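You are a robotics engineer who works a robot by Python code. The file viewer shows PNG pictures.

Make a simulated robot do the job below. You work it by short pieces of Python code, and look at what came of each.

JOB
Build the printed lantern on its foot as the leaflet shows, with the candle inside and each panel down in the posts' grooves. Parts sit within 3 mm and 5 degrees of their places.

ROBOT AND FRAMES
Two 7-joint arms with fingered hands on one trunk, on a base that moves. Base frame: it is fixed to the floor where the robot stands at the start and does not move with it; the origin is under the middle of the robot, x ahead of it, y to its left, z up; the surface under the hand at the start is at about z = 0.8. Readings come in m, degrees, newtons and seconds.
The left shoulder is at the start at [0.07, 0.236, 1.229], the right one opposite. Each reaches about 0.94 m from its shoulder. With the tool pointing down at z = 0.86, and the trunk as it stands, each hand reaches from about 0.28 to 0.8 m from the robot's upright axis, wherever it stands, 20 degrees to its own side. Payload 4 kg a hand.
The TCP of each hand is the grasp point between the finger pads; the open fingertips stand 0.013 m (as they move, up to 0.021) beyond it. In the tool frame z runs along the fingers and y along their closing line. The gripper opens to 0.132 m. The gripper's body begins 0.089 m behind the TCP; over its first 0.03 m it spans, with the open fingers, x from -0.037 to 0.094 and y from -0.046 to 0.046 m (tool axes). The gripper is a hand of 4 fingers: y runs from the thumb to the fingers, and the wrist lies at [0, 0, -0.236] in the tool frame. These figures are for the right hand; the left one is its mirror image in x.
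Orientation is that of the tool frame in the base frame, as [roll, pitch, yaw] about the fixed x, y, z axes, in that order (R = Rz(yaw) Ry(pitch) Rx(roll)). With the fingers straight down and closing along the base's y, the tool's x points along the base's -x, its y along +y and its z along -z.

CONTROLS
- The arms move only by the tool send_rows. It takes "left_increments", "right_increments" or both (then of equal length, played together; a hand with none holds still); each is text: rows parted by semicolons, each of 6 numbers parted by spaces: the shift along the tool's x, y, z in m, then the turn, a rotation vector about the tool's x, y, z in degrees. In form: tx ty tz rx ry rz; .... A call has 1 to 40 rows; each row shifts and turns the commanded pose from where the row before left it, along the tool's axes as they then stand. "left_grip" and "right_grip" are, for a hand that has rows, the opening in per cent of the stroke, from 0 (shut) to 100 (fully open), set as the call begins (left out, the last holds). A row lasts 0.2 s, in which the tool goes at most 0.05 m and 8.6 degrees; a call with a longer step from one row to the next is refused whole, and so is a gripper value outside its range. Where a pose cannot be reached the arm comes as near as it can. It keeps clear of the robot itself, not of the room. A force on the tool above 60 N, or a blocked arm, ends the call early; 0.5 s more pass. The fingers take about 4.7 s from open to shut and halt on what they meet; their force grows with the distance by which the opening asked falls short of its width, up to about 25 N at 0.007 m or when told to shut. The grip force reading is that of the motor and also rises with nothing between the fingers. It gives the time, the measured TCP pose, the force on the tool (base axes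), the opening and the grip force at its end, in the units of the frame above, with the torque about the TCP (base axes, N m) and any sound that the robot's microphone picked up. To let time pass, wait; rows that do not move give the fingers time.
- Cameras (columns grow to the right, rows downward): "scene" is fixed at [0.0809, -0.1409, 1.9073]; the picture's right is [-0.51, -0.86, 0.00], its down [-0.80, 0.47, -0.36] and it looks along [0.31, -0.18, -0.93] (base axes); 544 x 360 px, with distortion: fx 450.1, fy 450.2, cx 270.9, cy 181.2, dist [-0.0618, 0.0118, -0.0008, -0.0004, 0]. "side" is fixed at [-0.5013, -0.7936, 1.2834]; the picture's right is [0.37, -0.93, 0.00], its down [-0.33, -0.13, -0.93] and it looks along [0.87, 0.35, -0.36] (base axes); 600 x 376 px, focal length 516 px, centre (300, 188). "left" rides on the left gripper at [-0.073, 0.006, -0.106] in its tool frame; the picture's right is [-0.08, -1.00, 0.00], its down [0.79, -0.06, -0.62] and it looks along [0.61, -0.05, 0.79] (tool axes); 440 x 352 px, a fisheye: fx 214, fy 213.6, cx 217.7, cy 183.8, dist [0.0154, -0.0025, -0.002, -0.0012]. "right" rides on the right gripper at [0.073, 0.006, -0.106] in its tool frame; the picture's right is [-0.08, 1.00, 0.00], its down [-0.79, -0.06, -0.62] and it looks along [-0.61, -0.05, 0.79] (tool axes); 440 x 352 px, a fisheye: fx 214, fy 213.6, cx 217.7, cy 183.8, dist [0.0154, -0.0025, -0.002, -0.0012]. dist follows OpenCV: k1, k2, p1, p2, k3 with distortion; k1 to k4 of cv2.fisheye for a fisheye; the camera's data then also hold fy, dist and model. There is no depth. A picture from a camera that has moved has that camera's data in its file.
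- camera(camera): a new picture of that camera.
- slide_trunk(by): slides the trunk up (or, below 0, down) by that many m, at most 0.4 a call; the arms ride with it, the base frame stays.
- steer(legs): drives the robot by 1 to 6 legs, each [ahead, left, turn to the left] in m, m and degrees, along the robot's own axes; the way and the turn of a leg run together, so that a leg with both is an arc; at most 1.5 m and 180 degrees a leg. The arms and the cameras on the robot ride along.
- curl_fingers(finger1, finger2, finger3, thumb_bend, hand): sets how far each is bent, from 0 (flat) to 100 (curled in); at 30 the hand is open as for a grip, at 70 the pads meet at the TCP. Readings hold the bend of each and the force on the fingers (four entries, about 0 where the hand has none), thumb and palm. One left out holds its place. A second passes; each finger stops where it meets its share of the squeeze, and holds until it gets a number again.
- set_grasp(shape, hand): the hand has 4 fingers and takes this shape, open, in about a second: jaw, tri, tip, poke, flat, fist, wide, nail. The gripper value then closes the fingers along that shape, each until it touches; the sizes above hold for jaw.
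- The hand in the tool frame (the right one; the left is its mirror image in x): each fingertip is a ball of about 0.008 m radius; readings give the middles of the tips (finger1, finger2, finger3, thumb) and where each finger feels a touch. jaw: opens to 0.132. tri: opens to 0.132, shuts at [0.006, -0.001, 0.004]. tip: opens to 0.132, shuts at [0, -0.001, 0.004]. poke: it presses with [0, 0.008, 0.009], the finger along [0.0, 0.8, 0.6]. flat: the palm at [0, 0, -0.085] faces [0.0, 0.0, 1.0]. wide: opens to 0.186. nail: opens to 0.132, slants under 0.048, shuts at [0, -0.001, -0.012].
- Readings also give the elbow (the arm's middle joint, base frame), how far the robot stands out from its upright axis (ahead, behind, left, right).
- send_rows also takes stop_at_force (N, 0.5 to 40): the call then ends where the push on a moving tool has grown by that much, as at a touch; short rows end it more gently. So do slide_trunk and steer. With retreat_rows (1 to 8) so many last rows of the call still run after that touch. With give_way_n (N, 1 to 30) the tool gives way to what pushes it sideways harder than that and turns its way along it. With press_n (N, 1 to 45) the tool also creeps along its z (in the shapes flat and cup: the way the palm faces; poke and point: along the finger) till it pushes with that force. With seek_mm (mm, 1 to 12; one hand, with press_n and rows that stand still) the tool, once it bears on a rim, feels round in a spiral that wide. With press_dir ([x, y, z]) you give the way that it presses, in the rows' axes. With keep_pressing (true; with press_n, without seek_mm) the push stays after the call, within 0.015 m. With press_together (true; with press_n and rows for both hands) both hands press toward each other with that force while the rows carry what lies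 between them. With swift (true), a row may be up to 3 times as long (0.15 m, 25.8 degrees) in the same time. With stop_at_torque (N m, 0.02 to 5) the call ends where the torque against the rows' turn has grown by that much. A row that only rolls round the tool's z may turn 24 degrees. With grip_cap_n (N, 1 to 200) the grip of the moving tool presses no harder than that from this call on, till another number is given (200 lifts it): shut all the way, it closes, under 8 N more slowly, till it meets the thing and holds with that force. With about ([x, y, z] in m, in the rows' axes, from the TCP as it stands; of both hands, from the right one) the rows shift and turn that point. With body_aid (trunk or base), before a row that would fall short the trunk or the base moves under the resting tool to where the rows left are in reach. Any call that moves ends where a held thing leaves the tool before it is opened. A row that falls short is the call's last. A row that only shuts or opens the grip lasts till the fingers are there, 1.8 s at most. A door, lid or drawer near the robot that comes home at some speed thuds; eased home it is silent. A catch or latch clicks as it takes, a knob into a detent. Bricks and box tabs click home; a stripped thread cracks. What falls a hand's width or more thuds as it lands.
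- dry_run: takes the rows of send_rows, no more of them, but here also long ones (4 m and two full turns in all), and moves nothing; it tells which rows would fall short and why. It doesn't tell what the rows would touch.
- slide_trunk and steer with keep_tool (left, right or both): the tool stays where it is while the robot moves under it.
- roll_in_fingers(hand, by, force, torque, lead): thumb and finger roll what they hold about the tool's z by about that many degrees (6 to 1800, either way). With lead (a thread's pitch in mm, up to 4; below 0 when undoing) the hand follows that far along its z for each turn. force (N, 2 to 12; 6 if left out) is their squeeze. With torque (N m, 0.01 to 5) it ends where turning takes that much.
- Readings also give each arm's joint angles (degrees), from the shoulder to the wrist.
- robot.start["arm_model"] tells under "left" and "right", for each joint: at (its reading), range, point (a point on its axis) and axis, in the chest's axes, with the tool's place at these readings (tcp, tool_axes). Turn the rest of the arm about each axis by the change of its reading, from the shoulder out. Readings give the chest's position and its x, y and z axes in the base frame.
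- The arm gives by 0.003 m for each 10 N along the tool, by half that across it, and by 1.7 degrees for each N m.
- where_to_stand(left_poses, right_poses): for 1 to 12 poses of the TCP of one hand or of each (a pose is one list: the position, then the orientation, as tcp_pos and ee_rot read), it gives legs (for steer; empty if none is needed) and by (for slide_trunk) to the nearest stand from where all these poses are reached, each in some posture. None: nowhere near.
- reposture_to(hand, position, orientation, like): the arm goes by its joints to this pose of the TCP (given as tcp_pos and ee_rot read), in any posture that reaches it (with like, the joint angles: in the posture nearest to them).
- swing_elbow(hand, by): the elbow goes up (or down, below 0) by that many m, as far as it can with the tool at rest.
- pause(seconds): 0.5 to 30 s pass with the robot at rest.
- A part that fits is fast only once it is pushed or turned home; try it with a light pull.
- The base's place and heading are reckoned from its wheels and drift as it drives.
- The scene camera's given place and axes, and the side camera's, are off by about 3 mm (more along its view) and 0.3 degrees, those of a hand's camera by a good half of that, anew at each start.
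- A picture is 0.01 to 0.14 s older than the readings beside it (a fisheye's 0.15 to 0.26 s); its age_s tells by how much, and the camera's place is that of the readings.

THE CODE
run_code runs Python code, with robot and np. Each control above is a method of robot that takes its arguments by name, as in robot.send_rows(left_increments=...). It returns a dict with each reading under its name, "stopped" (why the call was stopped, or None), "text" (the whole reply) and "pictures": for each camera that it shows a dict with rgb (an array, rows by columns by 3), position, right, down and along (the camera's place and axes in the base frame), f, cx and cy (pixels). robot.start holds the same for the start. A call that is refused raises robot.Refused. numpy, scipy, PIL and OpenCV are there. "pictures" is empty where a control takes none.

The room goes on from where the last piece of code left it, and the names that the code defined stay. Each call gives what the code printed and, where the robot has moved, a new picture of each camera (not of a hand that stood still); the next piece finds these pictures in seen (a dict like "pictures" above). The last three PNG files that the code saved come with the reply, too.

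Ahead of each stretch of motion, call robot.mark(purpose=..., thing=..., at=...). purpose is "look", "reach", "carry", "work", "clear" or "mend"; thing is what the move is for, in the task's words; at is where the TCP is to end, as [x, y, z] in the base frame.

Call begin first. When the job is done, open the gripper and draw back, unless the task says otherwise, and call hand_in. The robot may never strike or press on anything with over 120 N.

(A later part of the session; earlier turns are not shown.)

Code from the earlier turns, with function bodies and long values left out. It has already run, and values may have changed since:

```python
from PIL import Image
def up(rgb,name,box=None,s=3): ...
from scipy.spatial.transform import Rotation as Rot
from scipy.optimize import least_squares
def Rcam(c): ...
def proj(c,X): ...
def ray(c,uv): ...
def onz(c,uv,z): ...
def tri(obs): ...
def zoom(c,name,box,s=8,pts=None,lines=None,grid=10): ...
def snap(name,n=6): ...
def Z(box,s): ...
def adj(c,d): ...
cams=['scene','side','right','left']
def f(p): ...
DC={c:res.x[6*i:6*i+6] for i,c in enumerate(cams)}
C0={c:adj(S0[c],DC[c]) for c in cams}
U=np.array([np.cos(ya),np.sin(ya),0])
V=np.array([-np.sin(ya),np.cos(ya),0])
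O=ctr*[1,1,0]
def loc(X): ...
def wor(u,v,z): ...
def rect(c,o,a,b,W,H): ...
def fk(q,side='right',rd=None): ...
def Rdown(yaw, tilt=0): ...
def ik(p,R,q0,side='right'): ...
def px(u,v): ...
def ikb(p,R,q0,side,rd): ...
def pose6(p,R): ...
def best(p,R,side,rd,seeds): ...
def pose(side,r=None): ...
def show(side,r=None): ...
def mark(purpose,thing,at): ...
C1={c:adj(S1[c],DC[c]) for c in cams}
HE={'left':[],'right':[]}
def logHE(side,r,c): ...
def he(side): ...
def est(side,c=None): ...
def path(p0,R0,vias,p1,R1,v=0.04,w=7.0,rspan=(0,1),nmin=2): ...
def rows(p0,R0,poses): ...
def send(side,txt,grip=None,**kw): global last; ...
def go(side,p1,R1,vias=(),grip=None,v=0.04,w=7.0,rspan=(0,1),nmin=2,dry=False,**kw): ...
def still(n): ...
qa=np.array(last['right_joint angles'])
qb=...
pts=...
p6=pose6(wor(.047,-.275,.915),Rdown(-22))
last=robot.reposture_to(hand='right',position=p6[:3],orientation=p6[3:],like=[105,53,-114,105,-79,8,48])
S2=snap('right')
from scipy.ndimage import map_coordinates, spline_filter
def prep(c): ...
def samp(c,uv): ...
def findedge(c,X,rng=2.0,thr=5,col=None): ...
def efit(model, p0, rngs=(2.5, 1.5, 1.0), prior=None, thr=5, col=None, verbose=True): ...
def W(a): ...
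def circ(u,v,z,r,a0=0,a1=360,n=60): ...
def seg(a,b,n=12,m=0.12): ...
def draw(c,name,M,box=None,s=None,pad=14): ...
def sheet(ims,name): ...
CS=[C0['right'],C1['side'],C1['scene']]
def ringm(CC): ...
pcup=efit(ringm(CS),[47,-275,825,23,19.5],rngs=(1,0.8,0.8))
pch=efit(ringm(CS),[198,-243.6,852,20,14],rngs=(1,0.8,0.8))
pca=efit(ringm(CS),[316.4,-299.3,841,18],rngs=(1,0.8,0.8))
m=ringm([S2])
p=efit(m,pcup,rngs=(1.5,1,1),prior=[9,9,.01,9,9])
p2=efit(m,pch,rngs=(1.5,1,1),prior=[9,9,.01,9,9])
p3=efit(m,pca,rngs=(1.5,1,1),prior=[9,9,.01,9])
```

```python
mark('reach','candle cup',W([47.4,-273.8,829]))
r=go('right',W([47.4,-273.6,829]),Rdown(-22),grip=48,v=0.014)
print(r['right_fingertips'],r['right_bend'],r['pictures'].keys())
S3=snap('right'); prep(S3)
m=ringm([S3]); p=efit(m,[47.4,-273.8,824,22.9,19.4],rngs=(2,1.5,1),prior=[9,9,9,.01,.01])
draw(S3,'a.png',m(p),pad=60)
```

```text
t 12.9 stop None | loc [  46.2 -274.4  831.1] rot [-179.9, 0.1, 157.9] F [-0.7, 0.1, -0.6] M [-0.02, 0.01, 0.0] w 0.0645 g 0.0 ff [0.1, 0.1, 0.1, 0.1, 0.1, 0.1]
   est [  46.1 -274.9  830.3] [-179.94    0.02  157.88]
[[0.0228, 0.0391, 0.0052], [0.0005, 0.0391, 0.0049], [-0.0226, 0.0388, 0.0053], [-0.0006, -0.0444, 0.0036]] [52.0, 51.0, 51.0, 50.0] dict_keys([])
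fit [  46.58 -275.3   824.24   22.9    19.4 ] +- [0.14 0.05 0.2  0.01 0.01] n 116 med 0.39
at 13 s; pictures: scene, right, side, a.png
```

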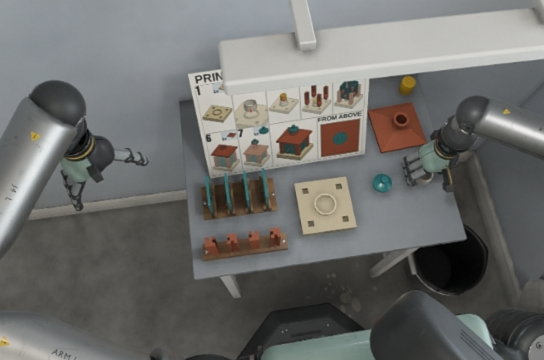

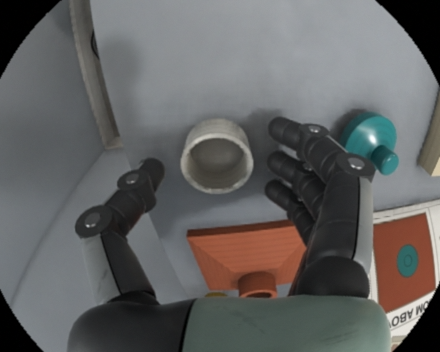

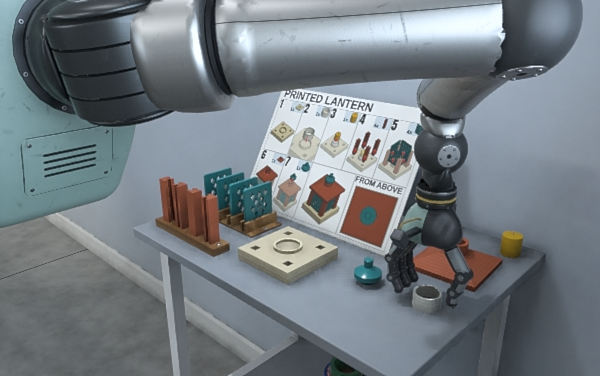

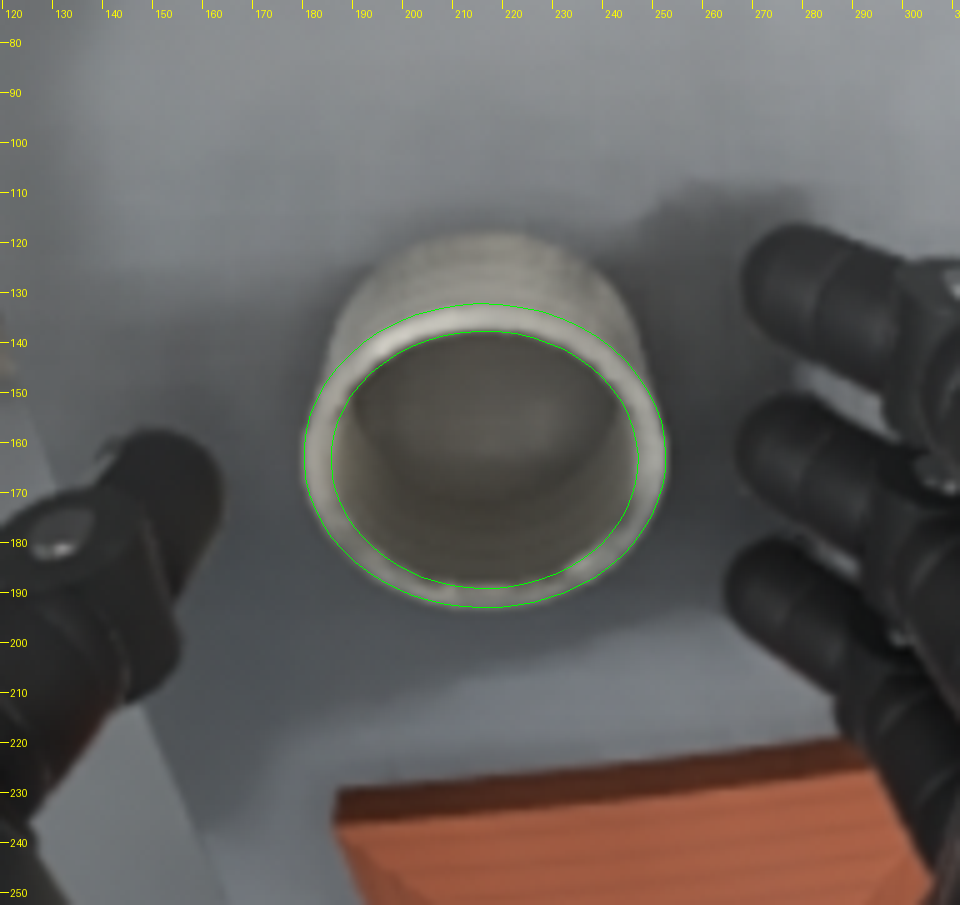

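```python
CMD={}
estc=est
def meas(side,r=None):
    p1,R1=estc(side); p2,R2=pose(side,r); return (p1+p2)/2,Rot.from_matrix([R1,R2]).mean().as_matrix()
def est(side,c=None): return CMD[side]
CMD['right']=meas('right'); CMD['left']=meas('left')
def send(side,txt,grip=None,**kw):
    global last
    kw[side+'_increments']=txt
    if grip is not None: kw[side+'_grip']=grip
    last=robot.send_rows(**kw)
    for s in HE: logHE(s,last,robot.camera(camera=s)['pictures'][s]) if s==side else None
    p,R=CMD[side]
    for row in txt.split(';'):
        a=np.array(row.split(),float); p=p+R@a[:3]; R=R@Rot.from_rotvec(a[3:],degrees=True).as_matrix()
    pm,Rm=meas(side)
    k=1.0 if (last['stopped'] or 'press_n' in kw or 'give_way_n' in kw or np.linalg.norm(pm-p)>0.004) else 0.35
    CMD[side]=(p+k*(pm-p),R@Rot.from_rotvec(min(k,0.5)*Rot.from_matrix(R.T@Rm).as_rotvec()).as_matrix())
    show(side); print('   cmd',np.round(loc(p)*1000,1),'meas',np.round(loc(pm)*1000,1),np.round(Rot.from_matrix(Rm).as_euler('xyz',degrees=True),2))
    return last
mark('reach','candle cup',W([46.8,-273.6,821]))
r=go('right',W([46.8,-273.6,821]),Rdown(-22),v=0.008,nmin=3)
r=send('right',still(2),grip=0,grip_cap_n=10)
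print(r['text'])
```

```text
t 13.9 stop None | loc [  46.6 -273.5  820.6] rot [-179.9, 0.0, 157.9] F [0.4, -0.4, 0.2] M [-0.02, -0.01, 0.04] w 0.0632 g 0.1 ff [0.1, 0.0, 0.1, 0.0, 0.1, 0.1]
   cmd [  46.8 -273.6  821. ] meas [  47.3 -273.6  820.6] [-179.92    0.    157.88]
t 16.5 stop None | loc [  46.7 -273.5  820.9] rot [-179.9, 0.1, 157.9] F [0.9, 0.7, 0.0] M [0.0, -0.02, -0.01] w 0.034 g 10.1 ff [2.9, 2.8, 2.4, 0.0, 8.3, 0.0]
   cmd [  47.  -273.6  820.9] meas [  47.3 -273.5  820.9] [-179.92    0.08  157.88]
t: 16.5
left_tcp_pos: [0.5168, -0.025, 1.0831]
left_ee_rot: [-180.0, 0.0, -179.9]
left_ft_force: [-0.6, 0.0, 0.7]
left_mean force: [0.08, 0.08, -0.05]
left_wrist_torque: [-0.01, 0.0, -0.01]
left_width: 0.1318
left_grasp_force: 0.0
left_shape: jaw
left_bend: [30.0, 30.0, 30.0, 30.0]
left_finger forces: [0.0, 0.1, 0.0, 0.0, 0.0, 0.1]
left_fingertips: [[-0.0224, 0.0737, 0.0048], [0.0002, 0.0745, 0.0048], [0.0234, 0.0744, 0.005], [0.0, -0.076, 0.0047]]
left_joint angles: [145.0, 53.1, -139.3, 99.8, -83.9, 28.9, -123.4]
left_elbow: [0.2924, 0.1649, 1.3983]
right_tcp_pos: [0.2488, -0.7091, 0.8209]
right_ee_rot: [-179.9, 0.1, 157.9]
right_ft_force: [0.9, 0.7, 0.0]
right_mean force: [-0.12, -0.07, 0.14]
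right_wrist_torque: [0.0, -0.02, -0.01]
right_width: 0.034
right_grasp_force: 10.1
right_shape: jaw
right_bend: [65.0, 58.0, 65.0, 57.0]
right_finger forces: [2.9, 2.8, 2.4, 0.0, 8.3, 0.0]
right_fingertips: [[0.0234, 0.0172, 0.005], [0.0004, 0.0279, 0.0043], [-0.0225, 0.016, 0.0053], [-0.0001, -0.0308, 0.0033]]
right_touch: [[0.0179, 0.0133, 0.0056], [-0.001, 0.0218, 0.0051], [-0.0165, 0.0127, 0.0046], [0.0012, -0.0246, 0.0031]]
right_joint angles: [100.3, 51.9, -122.3, 101.6, -64.9, 1.3, 48.4]
right_elbow: [0.0023, -0.789, 1.2516]
right joints allow a turn about the tool's z of: [130.0, -220.0]
trunk travel left (down, up): [-0.709, 0.231]
robot x, y, heading: [-0.0983, -0.2155, -21.7]
stands out: [0.592, 0.288, 0.585, 0.575]
chest position: [-0.0931, -0.2198, 1.23]
chest axes: [[0.928, -0.3726, -0.0034], [0.3726, 0.928, -0.0001], [0.0032, -0.0011, 1.0]]
at 17 s; pictures: scene, right, side
```

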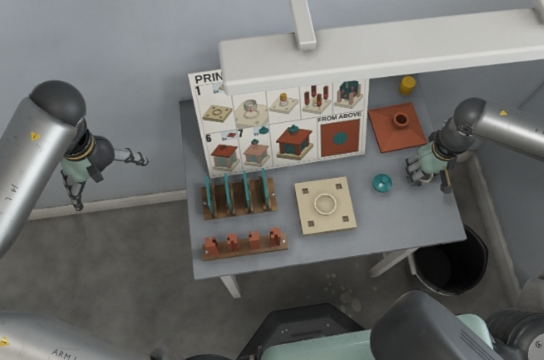

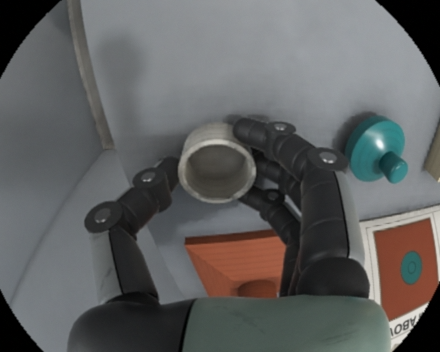

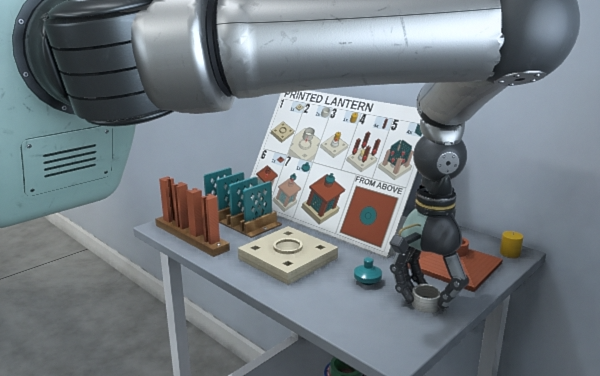

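```python
S4=snap('right',4); prep(S4); P4=CMD['right']
mark('carry','candle cup',W([0,2,847]))
r=go('right',W([0.3,2.3,868]),Rdown(-22),vias=[W([47,-273,912]),W([0,2,915])],v=0.04)
S5={k:snap(k,5) for k in cams}
C5={c:(adj(S5[c],DC[c]) if c in('scene','side') else S5[c]) for c in cams}
def sq(u,v,z,h,a=0,n=8,m=0.2,sides=(0,1,2,3),h2=None):
    c,s=np.cos(np.radians(a)),np.sin(np.radians(a)); h2=h if h2 is None else h2
    K=[W([u+c*x-s*y,v+s*x+c*y,z]) for x,y in [(h,-h2),(h,h2),(-h,h2),(-h,-h2)]]
    return [seg(K[i],K[(i+1)%4],n,m) for i in sides]   # sides: +u,+v,-u,-v
HO={'TL':(1,1),'TR':(1,-1),'BL':(-1,1),'BR':(-1,-1)}
def hole(p,k,pitch=44):
    c,s=np.cos(np.radians(p[3])),np.sin(np.radians(p[3])); x,y=np.array(HO[k])*pitch
    return np.array([p[0]+c*x-s*y,p[1]+s*x+c*y,p[2]])
def basem(CC,holes=HO,sides=(0,1,2,3)):
    def m(p):
        hh,hb,pi_=(p[4:7] if len(p)>4 else (HH,68,44))
        L=sq(p[0],p[1],p[2],hb,p[3],24,0.05,sides)
        for k in holes: L+=sq(*hole(p,k,pi_),hh,p[3],6,0.25)
        return [(c,X) for c in CC for X in L]
    return m
pb0=efit(basem(CS),[0,0,826,-0.15,7,68,44])
m=basem([C5['right']]); pb=efit(m,[0,0,826,-0.15,7,68,44],prior=[9,9,9,9,9,9,0.001])
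draw(C5['right'],'a.png',m(pb)+ringm([C5['right']])([pb[0],pb[1],pb[2]+6,27.5,24.3]))
```

```text
t 19.9 stop None | loc [ -1.6   1.2 869.8] rot [179.8, -0.4, 158.4] F [-0.1, -1.0, 0.1] M [-0.04, -0.01, 0.03] w 0.0336 g 9.4 ff [3.4, 2.9, 2.7, 0.0, 8.8, 0.0]
   cmd [  0.3   2.3 868. ] meas [ -2.1   1.4 869.6] [179.86  -0.33 158.4 ]
fit [  0.14   0.05 825.7   -0.16   7.23  68.17  43.9 ] +- [0.06 0.05 0.06 0.05 0.05 0.05 0.05] n 549 med 0.1
fit [ -0.93   0.99 824.09  -0.04   7.41  68.18  44.  ] +- [0.06 0.04 0.14 0.04 0.04 0.07 0.  ] n 148 med 0.143
at 20 s; pictures: scene, right, side, a.png
```

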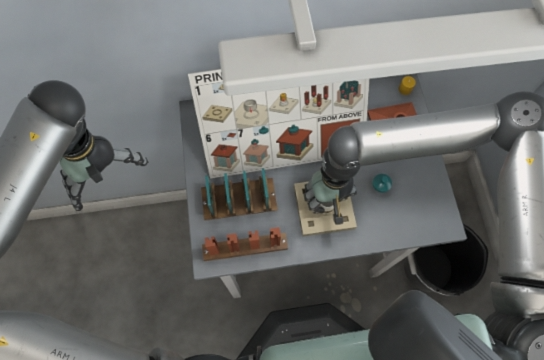

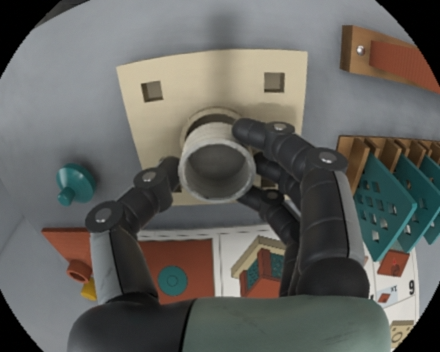

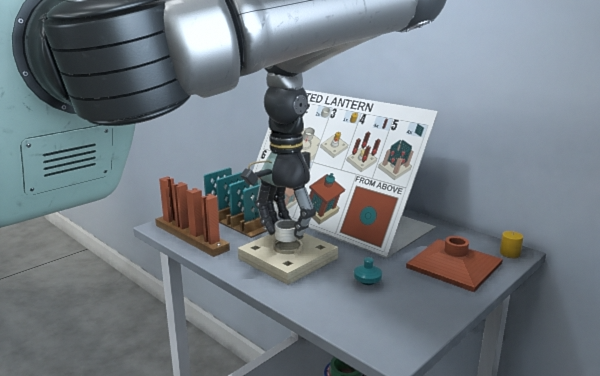

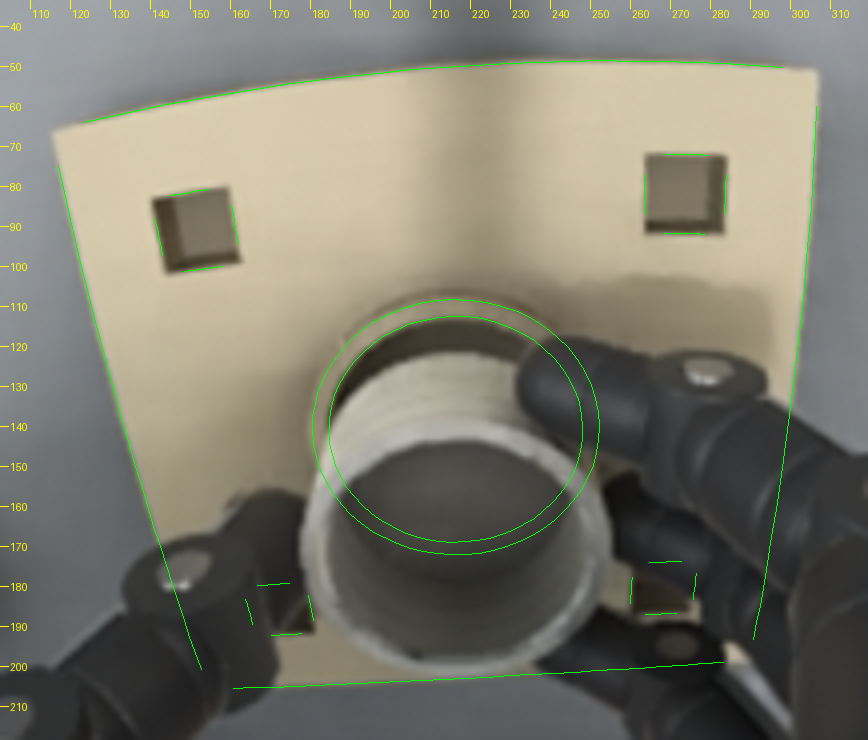

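```python
HH=7.4
def cupm(c): return lambda p:[(c,circ(p[0],p[1],p[2],p[3],-140,90)),(c,circ(p[0],p[1],p[2],p[4])),(c,circ(p[5],p[6],p[2]-25,p[3],165,245,25))]
pA=efit(cupm(S4),[47.3,-275,824.5,22.9,19.4,47.3,-275],prior=[9,9,1,1,1,9,9]); print(loc(P4[0]))
pB=efit(cupm(C5['right']),[-2,0,873.5,pA[3],pA[4],-2,0],prior=[9,9,9,.01,.01,9,9])
pr=efit(lambda p:[(C5['right'],circ(p[0],p[1],p[2],r,160,250,30)) for r in p[3:]],[pb[0],pb[1],pb[2]+6,27.5,24.3],prior=[.01,.01,.3,9,9])
pS=efit(ringm([C5['side']]),[-1,-1,875,23.3,19.2],rngs=(1.2,.8),prior=[2,2,1,.1,.1])
sheet([draw(S4,None,cupm(S4)(pA),s=6),draw(C5['right'],None,cupm(C5['right'])(pB),s=6),draw(C5['side'],None,ringm([C5['side']])(pS),s=8,pad=24)],'a.png')
```

```text
fit [  47.98 -273.95  824.57   23.51   19.39   48.97 -273.86] +- [0.69 0.07 0.97 0.23 0.19 0.61 0.14] n 131 med 0.197
[ 0.0471 -0.2736  0.8209]
fit [ -3.87   0.84 875.14  23.51  19.39  -2.49   1.61] +- [0.14 0.05 0.19 0.01 0.01 0.1  0.12] n 111 med 0.2
fit [ -0.93   0.99 831.01  28.03  24.31] +- [0.01 0.01 0.31 0.09 0.09] n 62 med 0.099
fit [ -1.49  -0.7  875.49  23.32  19.7 ] +- [1.15 1.18 0.75 0.09 0.2 ] n 110 med 0.341
at 20 s; pictures: a.png
```

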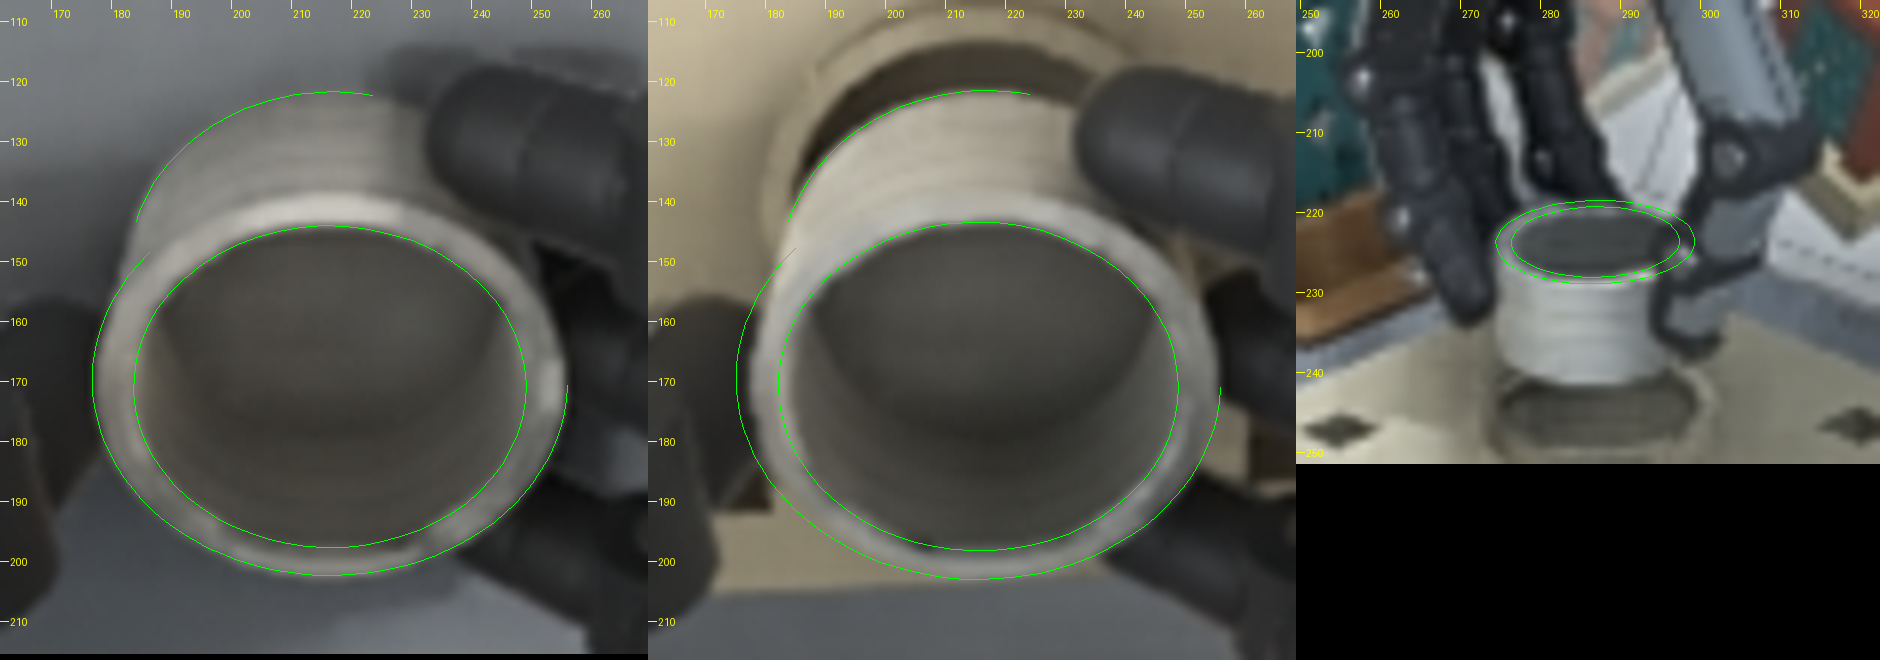

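```python
def carry(X,ca,cb): return cb['position']+Rcam(cb).T@Rcam(ca)@(X-ca['position'])
def L_(X): return loc(X)*1000
t=L_(carry(W(pA[:3]),S4,C5['right'])); b=L_(carry(W([pA[0],pA[1],pA[2]-25]),S4,C5['right'])); print(t,b,'base',pb[:3],'tcp',L_(estc('right',C5['right'])[0]))
pB=efit(cupm(C5['right']),[*t,pA[3],pA[4],t[0]+1,t[1]],rngs=(1,.8),prior=[9,9,9,.01,.01,9,9])
print(he('right')[0],np.std([h[0] for h in HE['right']],0))
```

```text
[ -2.4973   1.2693 873.1902] [ -2.6241   1.3147 848.1905] base [ -0.9264   0.9905 824.0932] tcp [ -2.5352   1.5504 869.4928]
fit [ -2.68   1.37 873.2   23.51  19.39  -1.73   1.36] +- [0.14 0.05 0.17 0.01 0.01 0.1  0.12] n 124 med 0.196
[ 0.0727  0.0061 -0.1069] [0.0009 0.001  0.0005]
at 20 s; pictures: none, as the robot has not moved
```

```python
def D(du,dv,dz): return (du*U+dv*V+np.array([0,0,dz]))/1000
def rel(side,d,R1=None,vias=(),**kw):
    p,R=CMD[side]; return go(side,p+D(*d),R1,vias=[p+D(*x) for x in vias],**kw)
mark('carry','candle cup',CMD['right'][0]+D(1.3,-0.1,-24))
r=rel('right',(1.3,-0.1,-25.5),vias=[(1.3,-0.1,-3)],v=0.005,stop_at_force=3)
print(r['right_fingertips'])
S6={k:snap(k,4) for k in ['right','side']}
m=basem([S6['right']],['BL','BR']); pb6=efit(m,[-1,1,824,0])
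print(L_(carry(W(pA[:3]),S4,S6['right'])))
sheet([zoom(S6['right'],None,(140,80,300,230),6),zoom(S6['side'],None,(240,195,340,285),9)],'a.png')
```

```text
t 21.9 stop stopped in row 7 (right hand): the force on the tool changed by as much as was asked; the commanded pose now lies on the row's line, as far along as the tool got | loc [  0.2   1.6 846.9] rot [179.8, -0.4, 158.4] F [0.1, -0.7, -0.2] M [0.03, -0.02, -0.02] w 0.0336 g 10.1 ff [3.7, 3.7, 2.3, 0.0, 9.4, 0.0]
   cmd [  0.8   1.9 843.1] meas [  0.2   1.6 846.9] [179.86  -0.37 158.37]
[[0.0225, 0.0155, 0.0046], [0.0008, 0.0274, 0.0044], [-0.0234, 0.0147, 0.004], [-0.0002, -0.0309, 0.0041]]
fit [ -0.01   1.49 824.8   -0.13] +- [0.03 0.05 0.07 0.04] n 120 med 0.134
[  0.2223   1.3608 850.7106]
at 22 s; pictures: scene, right, side, a.png
```

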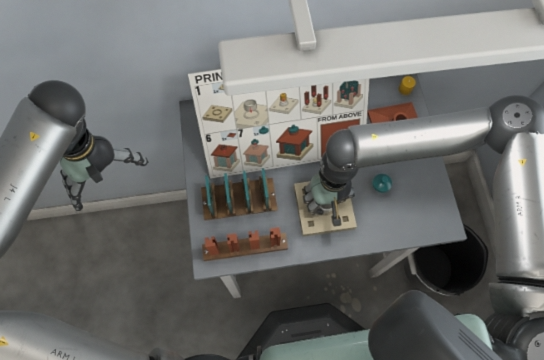

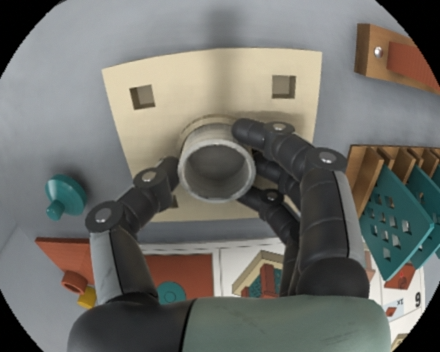

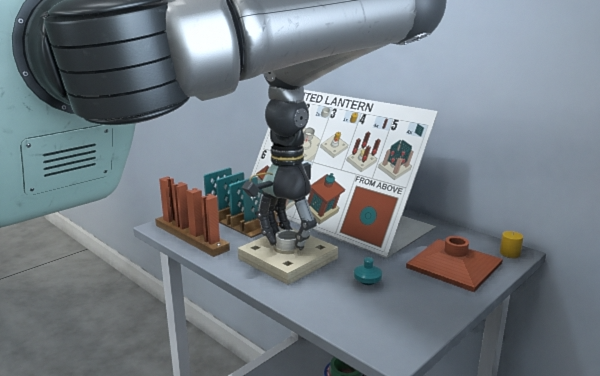

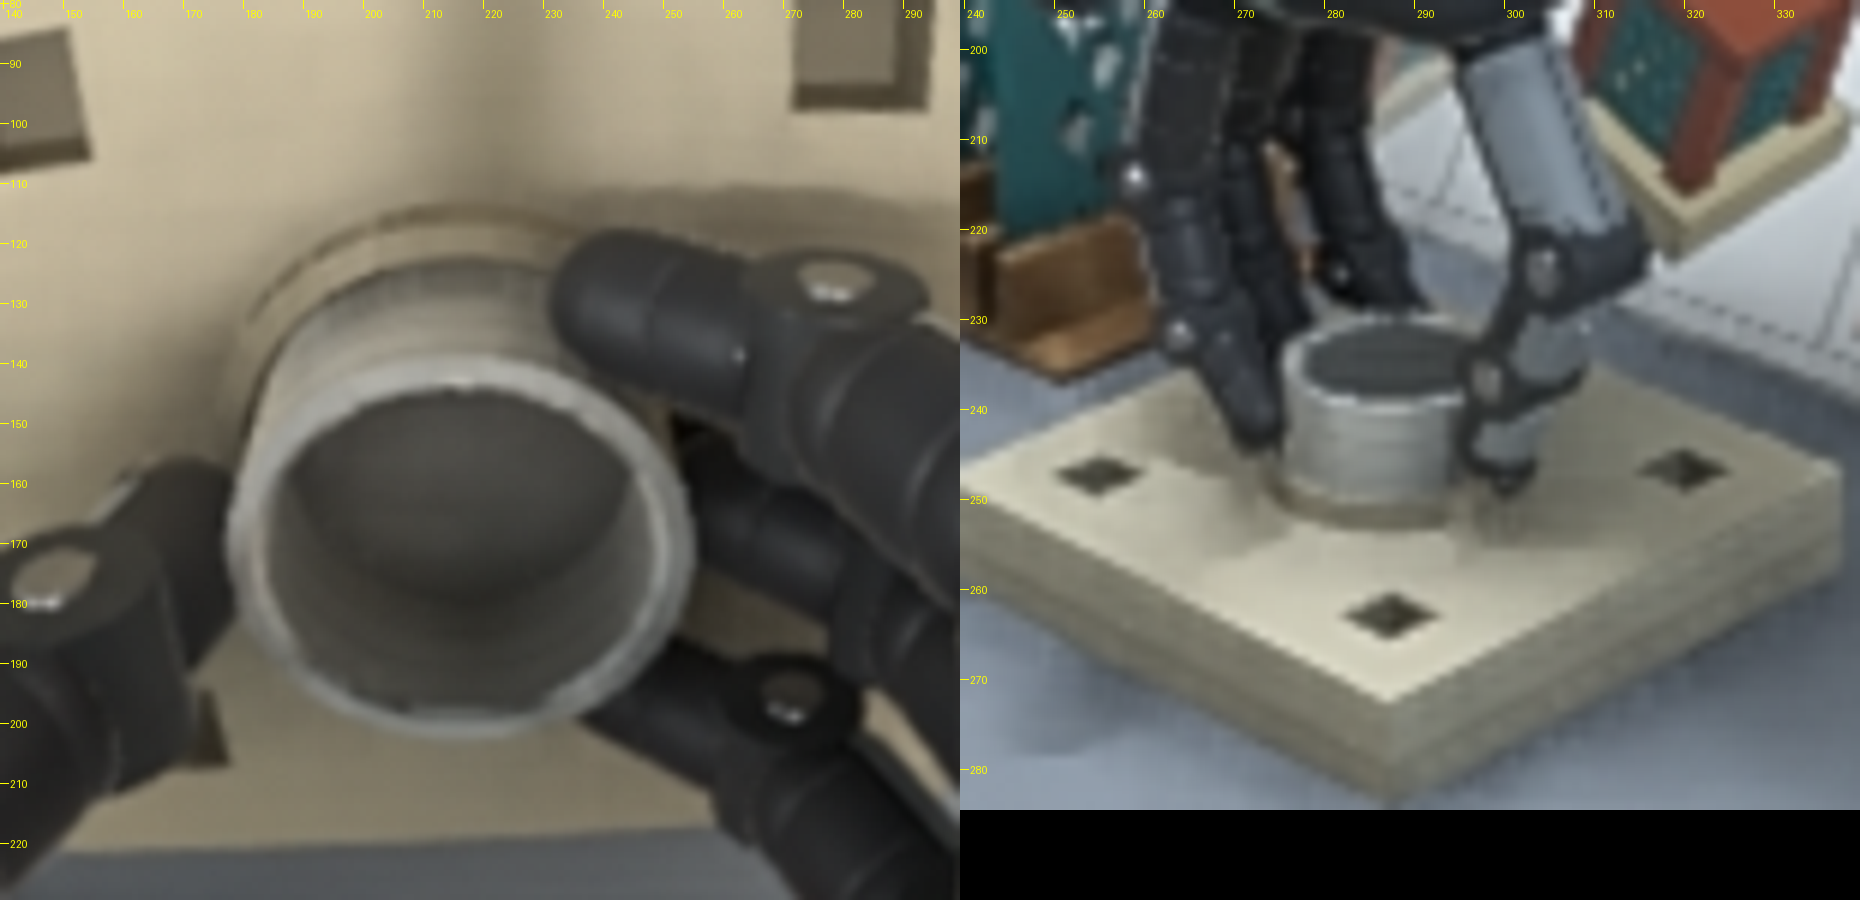

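```python
mark('clear','candle cup',CMD['right'][0])
last=robot.set_grasp(shape='tip',hand='right'); show('right'); print(last['right_fingertips'])
Rc=Rdown(-22,18); pg=W([315,-297,837]); ph=pg-0.06*Rc[:,2]
vias=[W([0,0,935]),W([50,-295,950]),W([270,-297,950])]
r=go('right',ph,Rc,vias=vias,rspan=(0.12,0.9),dry=True)
if 'every row is in reach' in r['text']:
    mark('reach','candle',pg)
    r=go('right',ph,Rc,vias=vias,rspan=(0.12,0.9),grip=45)
    print(r['right_fingertips'],r['right_joint angles'])
    S7=snap('right',5); m=ringm([S7]); p3=efit(m,[315,-297.5,840.5,18.3],rngs=(3,1.5,1),prior=[9,9,.01,9])
    draw(S7,'a.png',m(p3),pad=40)
```

```text
t 22.8 stop None | loc [  0.2   1.3 846.7] rot [179.8, -0.4, 158.4] F [-0.5, 0.4, 0.5] M [-0.01, -0.01, -0.01] w 0.1318 g 0.0 ff [0.1, 0.0, 0.0, 0.0, 0.1, 0.1]
[[0.0236, 0.0975, -0.0084], [-0.0003, 0.0715, 0.0059], [-0.023, 0.0978, -0.0076], [0.0, -0.0711, 0.0052]]
17 rows: every row is in reach
right fingertips at the last pose, as now bent (base frame): [[0.486, -0.724, 0.895], [0.5, -0.758, 0.888], [0.526, -0.74, 0.909], [0.446, -0.89, 0.889]]
t 27.3 stop None | loc [ 296.4 -297.4  894.4] rot [179.9, 18.2, 158.0] F [-0.6, 0.3, 0.6] M [0.02, -0.02, 0.0] w 0.0594 g 0.0 ff [0.1, 0.0, 0.0, 0.0, 0.0, 0.1]
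   cmd [ 296.4 -297.   894. ] meas [ 296.1 -297.5  893.8] [179.92  18.2  158.03]
[[0.0235, 0.097, -0.0086], [0.0005, 0.0375, 0.0049], [-0.0231, 0.1016, -0.0115], [-0.0004, -0.0397, 0.004]] [100.2, 31.8, -124.1, 57.2, -53.0, 13.4, 32.2]
fit [ 315.84 -297.9   840.5    18.8 ] +- [0.07 0.06 0.01 0.05] n 59 med 0.097
at 27 s; pictures: scene, right, side, a.png
```

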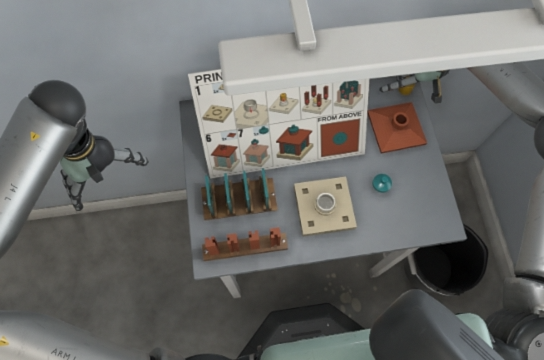

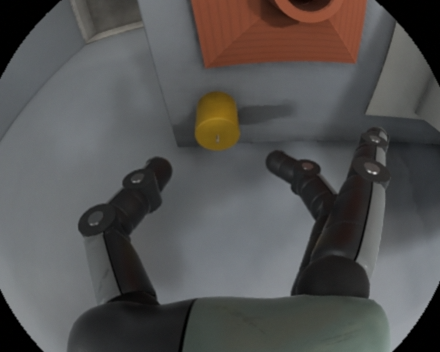

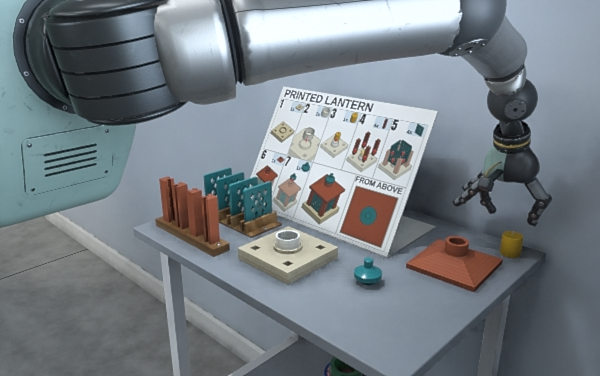

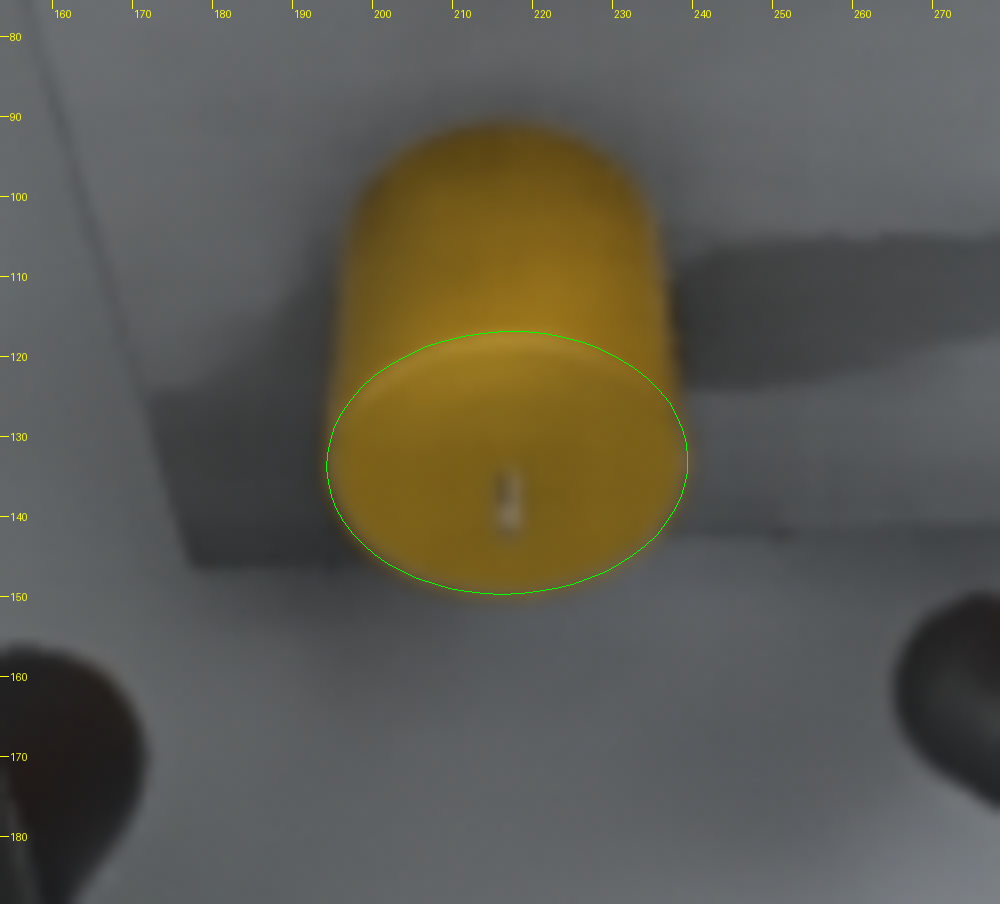

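```python
def recam(side,c):
    # camera pose from the filtered tool pose
    p,R=CMD[side]; t,Rc_=he(side); A=R@Rc_; c=dict(c); c['position']=p+R@t; c['right'],c['down'],c['along']=A.T; return c
x=L_(carry(W(p3[:3]),S7,recam('right',S7))); print(x)
pg=W([(x[0]+p3[0])/2,(x[1]+p3[1])/2,832.5])-Rc@np.array([0,-0.0012,0.0045])
mark('reach','candle',pg)
r=go('right',pg,Rc,grip=38,v=0.015)
S8=snap('right',4); m=ringm([S8]); p3=efit(m,[315.5,-297.5,840.5,18.8],rngs=(3,1.5,1),prior=[9,9,.01,9])
p,R=estc('right',S8); q=R.T@(W([p3[0],p3[1],832.5])-p)*1000; print('candle axis in tool',q)
if abs(q[0])<2:
    r=send('right',still(1),grip=0,grip_cap_n=10); print(r['right_fingertips'],r.get('right_touch'))
```

```text
[ 316.2685 -297.5469  841.176 ]
t 28.9 stop None | loc [ 315.1 -297.1  837. ] rot [179.9, 18.0, 158.0] F [0.2, 0.1, 0.3] M [-0.01, 0.01, -0.01] w 0.0507 g 0.1 ff [0.0, 0.1, 0.0, 0.0, 0.0, 0.1]
   cmd [ 314.7 -296.5  836.8] meas [ 315.5 -296.8  836.5] [179.88  17.96 158.01]
fit [ 316.28 -297.8   840.5    18.36] +- [0.09 0.06 0.01 0.05] n 53 med 0.197
candle axis in tool [ 0.6601 -1.3646  3.3912]
t 30.6 stop None | loc [ 315.2 -296.8  837.1] rot [179.9, 18.0, 158.0] F [-0.2, -0.3, 0.5] M [-0.03, 0.01, -0.02] w 0.0336 g 10.4 ff [0.0, 8.4, 0.1, 0.0, 8.3, 0.1]
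   cmd [ 315.  -296.6  836.7] meas [ 315.6 -296.4  836.6] [179.88  17.98 158.02]
[[0.0225, 0.0889, -0.0032], [0.0007, 0.0231, 0.0043], [-0.0231, 0.0905, -0.002], [-0.0004, -0.0259, 0.003]] [None, [0.0003, 0.0178, 0.0055], None, [0.0002, -0.0194, 0.0037]]
at 31 s; pictures: scene, right, side
```

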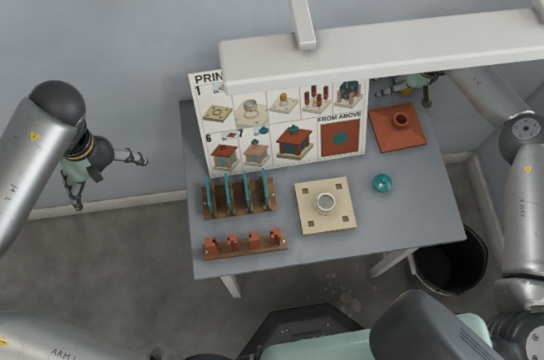

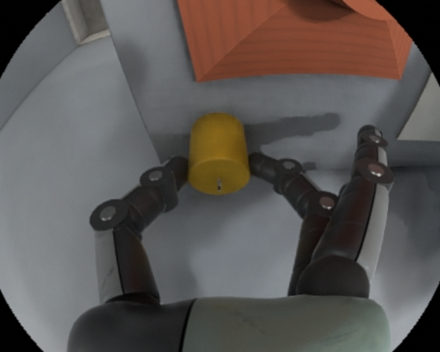

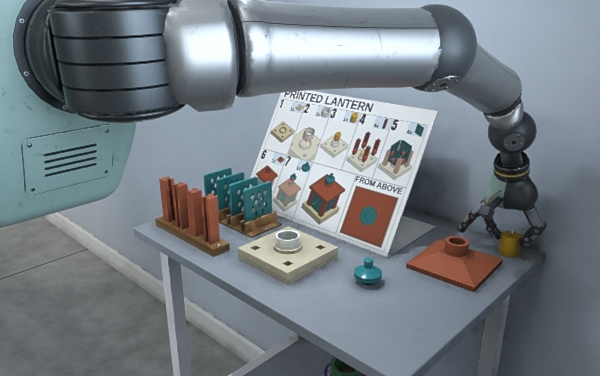

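```python
S9=snap('right',5); prep(S9)
ph=W([-1,2.3,901]); vias=[W([300,-297,955]),W([50,-295,955]),W([-1,2,950])]
r=go('right',ph,Rc,vias=vias,dry=True)
assert 'every row is in reach' in r['text']
mark('carry','candle',W([-1,2.3,866]))
r=go('right',ph,Rc,vias=vias)
S10={k:snap(k,5) for k in cams}
for c in S10.values(): prep(c)
pb=efit(basem([S10['right']],['BL','BR']),[-.5,1.2,824.5,0])
def cylm(c,h,arc=(120,240)):
    def m(p):
        top=np.array(p[:3]); bot=np.array([p[4],p[5],p[2]-h]); r=p[3]
        d=L_(c['position'])[:2]-top[:2]; a0=np.arctan2(d[1],d[0]); da=np.arccos(r/np.linalg.norm(d)); A=np.degrees(a0); B=np.degrees(da)
        L=[circ(*top,r,A+B+15,A+360-B-15,30),circ(*bot,r,A-B+5,A+B-5,30)]
        for a in (a0-da,a0+da):
            o=np.array([np.cos(a),np.sin(a),0])*r; L.append(seg(W(bot+o),W((top+bot)/2+o),10))
        return [(c,X) for X in L]
    return m
YB=np.array([.5,.3,-.8])
pA=efit(cylm(S9,41),[316.3,-297.8,840.5,18.6,316.3,-297.8],prior=[9,9,.3,9,9,9],col=YB)
t=L_(carry(W(pA[:3]),S9,S10['right'])); print(t)
pB=efit(cylm(S10['right'],41),[*t,pA[3],t[0],t[1]],prior=[9,9,.3,.01,9,9],col=YB)
pC=efit(lambda p:[(S10['right'],circ(p[0],p[1],p[2],r,115,245,40)) for r in p[3:]],[pb[0],pb[1],pb[2]+25.5,23.4,19.5],rngs=(1.5,1),prior=[9,9,.1,.1,.1])
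sheet([draw(S9,None,cylm(S9,41)(pA),s=6),draw(S10['right'],None,cylm(S10['right'],41)(pB)+ringm([S10['right']])(pC),s=6),zoom(S10['side'],None,(255,185,320,270),8)],'a.png')
```

```text
18 rows: every row is in reach
right fingertips at the last pose, as now bent (base frame): [[0.32, -0.344, 0.896], [0.318, -0.413, 0.896], [0.361, -0.359, 0.91], [0.299, -0.459, 0.898]]
t 34.6 stop None | loc [ -1.1   4.3 900.5] rot [180.0, 18.0, 158.0] F [0.3, 0.3, -0.8] M [0.04, -0.01, -0.01] w 0.0336 g 9.7 ff [0.0, 8.5, 0.1, 0.1, 8.5, 0.0]
   cmd [ -1.    2.3 901. ] meas [ -1.3   3.6 900.4] [-179.98   17.95  157.99]
fit [  0.37   2.26 816.96  -0.03] +- [0.05 0.04 0.09 0.04] n 133 med 0.096
fit [ 317.76 -295.26  840.33   18.83  319.09 -295.27] +- [0.6  0.1  0.4  0.09 0.39 0.05] n 85 med 0.085
[  0.2377   3.5813 904.6229]
fit [  2.92   3.38 902.77  18.83   2.58   3.38] +- [0.48 0.1  0.28 0.01 0.2  0.05] n 80 med 0.1
fit [  0.72   2.5  842.46  23.06  19.81] +- [0.25 0.08 0.1  0.23 0.2 ] n 70 med 0.173
at 35 s; pictures: scene, right, side, a.png
```

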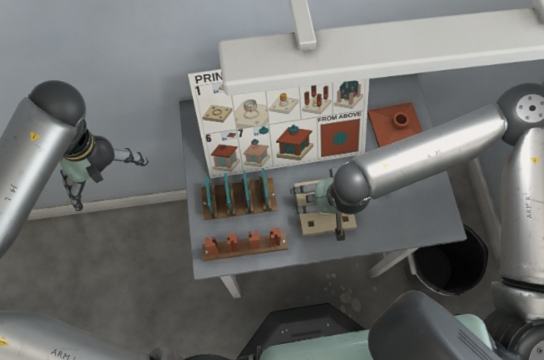

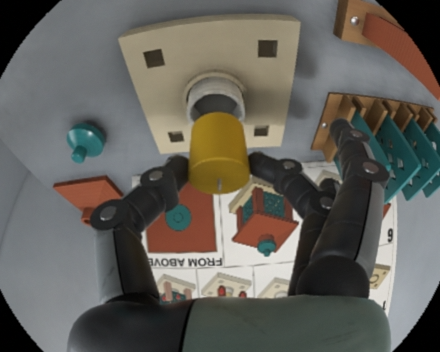

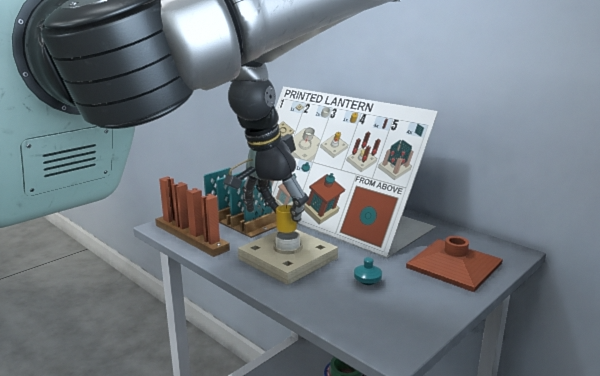

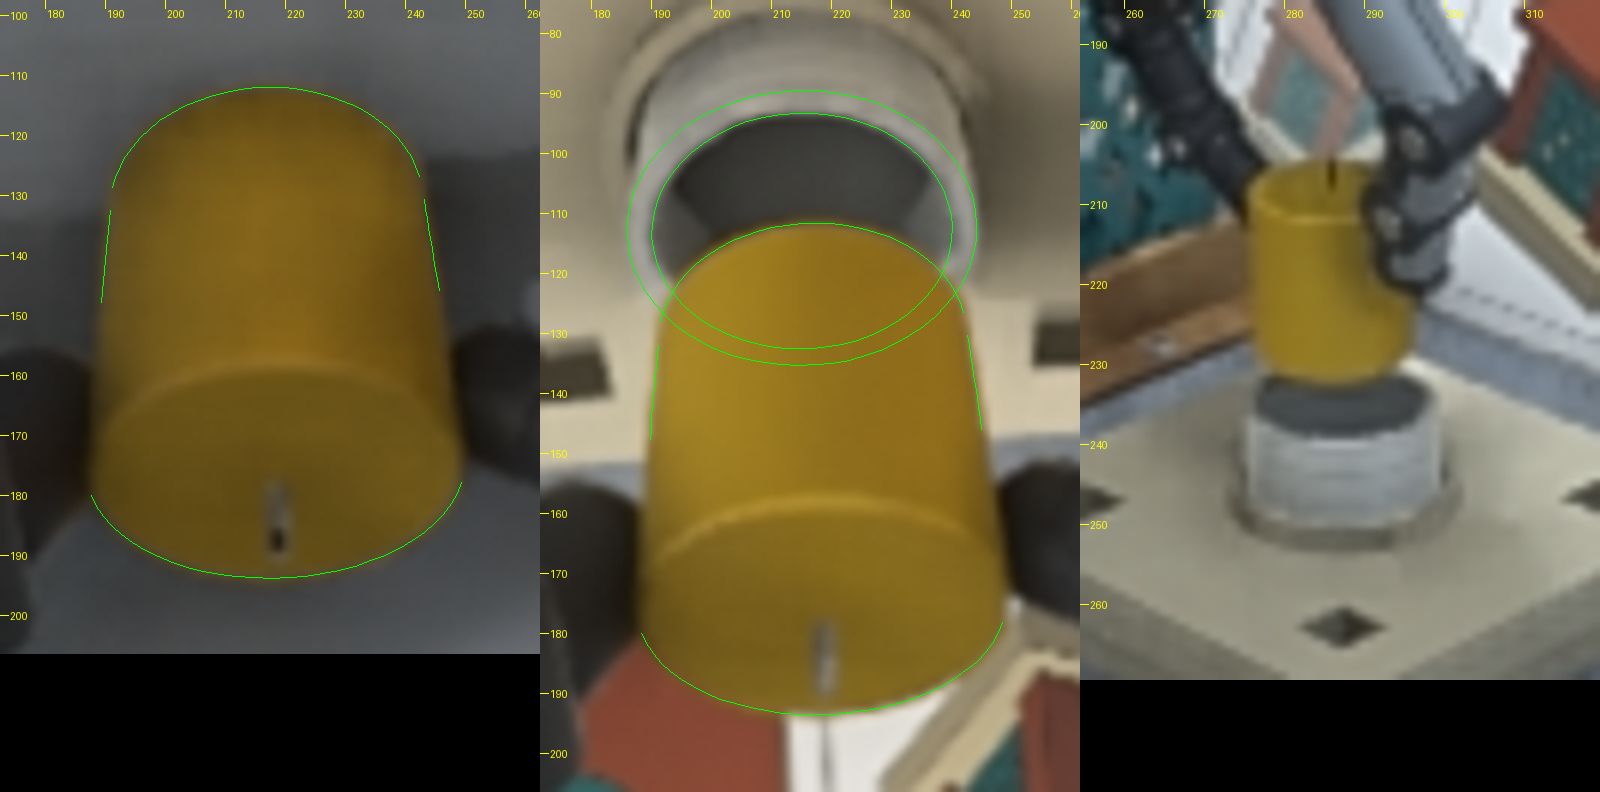

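```python
print(S10['right']['age_s'])
last=robot.pause(seconds=0.5); show('right')
S10={k:snap(k,5) for k in cams}
for c in S10.values(): prep(c)
pb=efit(basem([S10['right']]),[-.5,1.2,824.5,0])
t=L_(carry(W(pA[:3]),S9,S10['right'])); print(t)
pB=efit(cylm(S10['right'],41),[*t,pA[3],t[0],t[1]],prior=[9,9,.03,9,9,9],col=YB)
pC=efit(lambda p:[(S10['right'],circ(p[0],p[1],p[2],r,115,245,40)) for r in p[3:]],[pb[0],pb[1],pb[2]+25.5,23.4,19.5],rngs=(1.5,1),prior=[9,9,.1,.1,.1])
cs=adj(S10['side'],DC['side'])
pS=efit(cylm(cs,41),[0,2,905,18.8,0,2],prior=[1,1,1,.1,1,1],col=YB)
pS2=efit(lambda p:[(cs,circ(p[0],p[1],p[2],r,135,315,40)) for r in p[3:]],[0,0,851.5,23.4,19.5],rngs=(1,.8),prior=[1,1,1,.1,.1])
sheet([draw(S10['right'],None,cylm(S10['right'],41)(pB)+ringm([S10['right']])(pC),s=6),draw(cs,None,cylm(cs,41)(pS)+ringm([cs])(pS2),s=10)],'a.png')
```

```text
0.246
t 35.1 stop None | loc [ -1.    4.3 900.8] rot [179.9, 18.0, 158.0] F [0.6, 0.5, -0.4] M [0.0, 0.0, -0.01] w 0.0336 g 9.9 ff [0.0, 8.4, 0.1, 0.1, 8.5, 0.1]
fit [  1.37   1.03 824.45  -0.09] +- [0.05 0.03 0.08 0.04] n 176 med 0.113
[  0.4221   3.5817 904.9354]
fit [  0.45   3.45 904.93  18.43   0.87   3.53] +- [0.14 0.1  0.03 0.05 0.11 0.05] n 85 med 0.107
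fit [  1.8    1.21 849.95  23.32  19.77] +- [0.17 0.07 0.1  0.12 0.13] n 66 med 0.15
fit [ -1.53   2.22 906.    18.34   0.66   3.31] +- [0.88 0.82 0.48 0.15 0.76 0.79] n 77 med 0.149
fit [ -0.75   0.11 851.35  23.46  19.57] +- [0.75 0.75 0.53 0.13 0.13] n 59 med 0.208
at 35 s; pictures: scene, side, a.png
```

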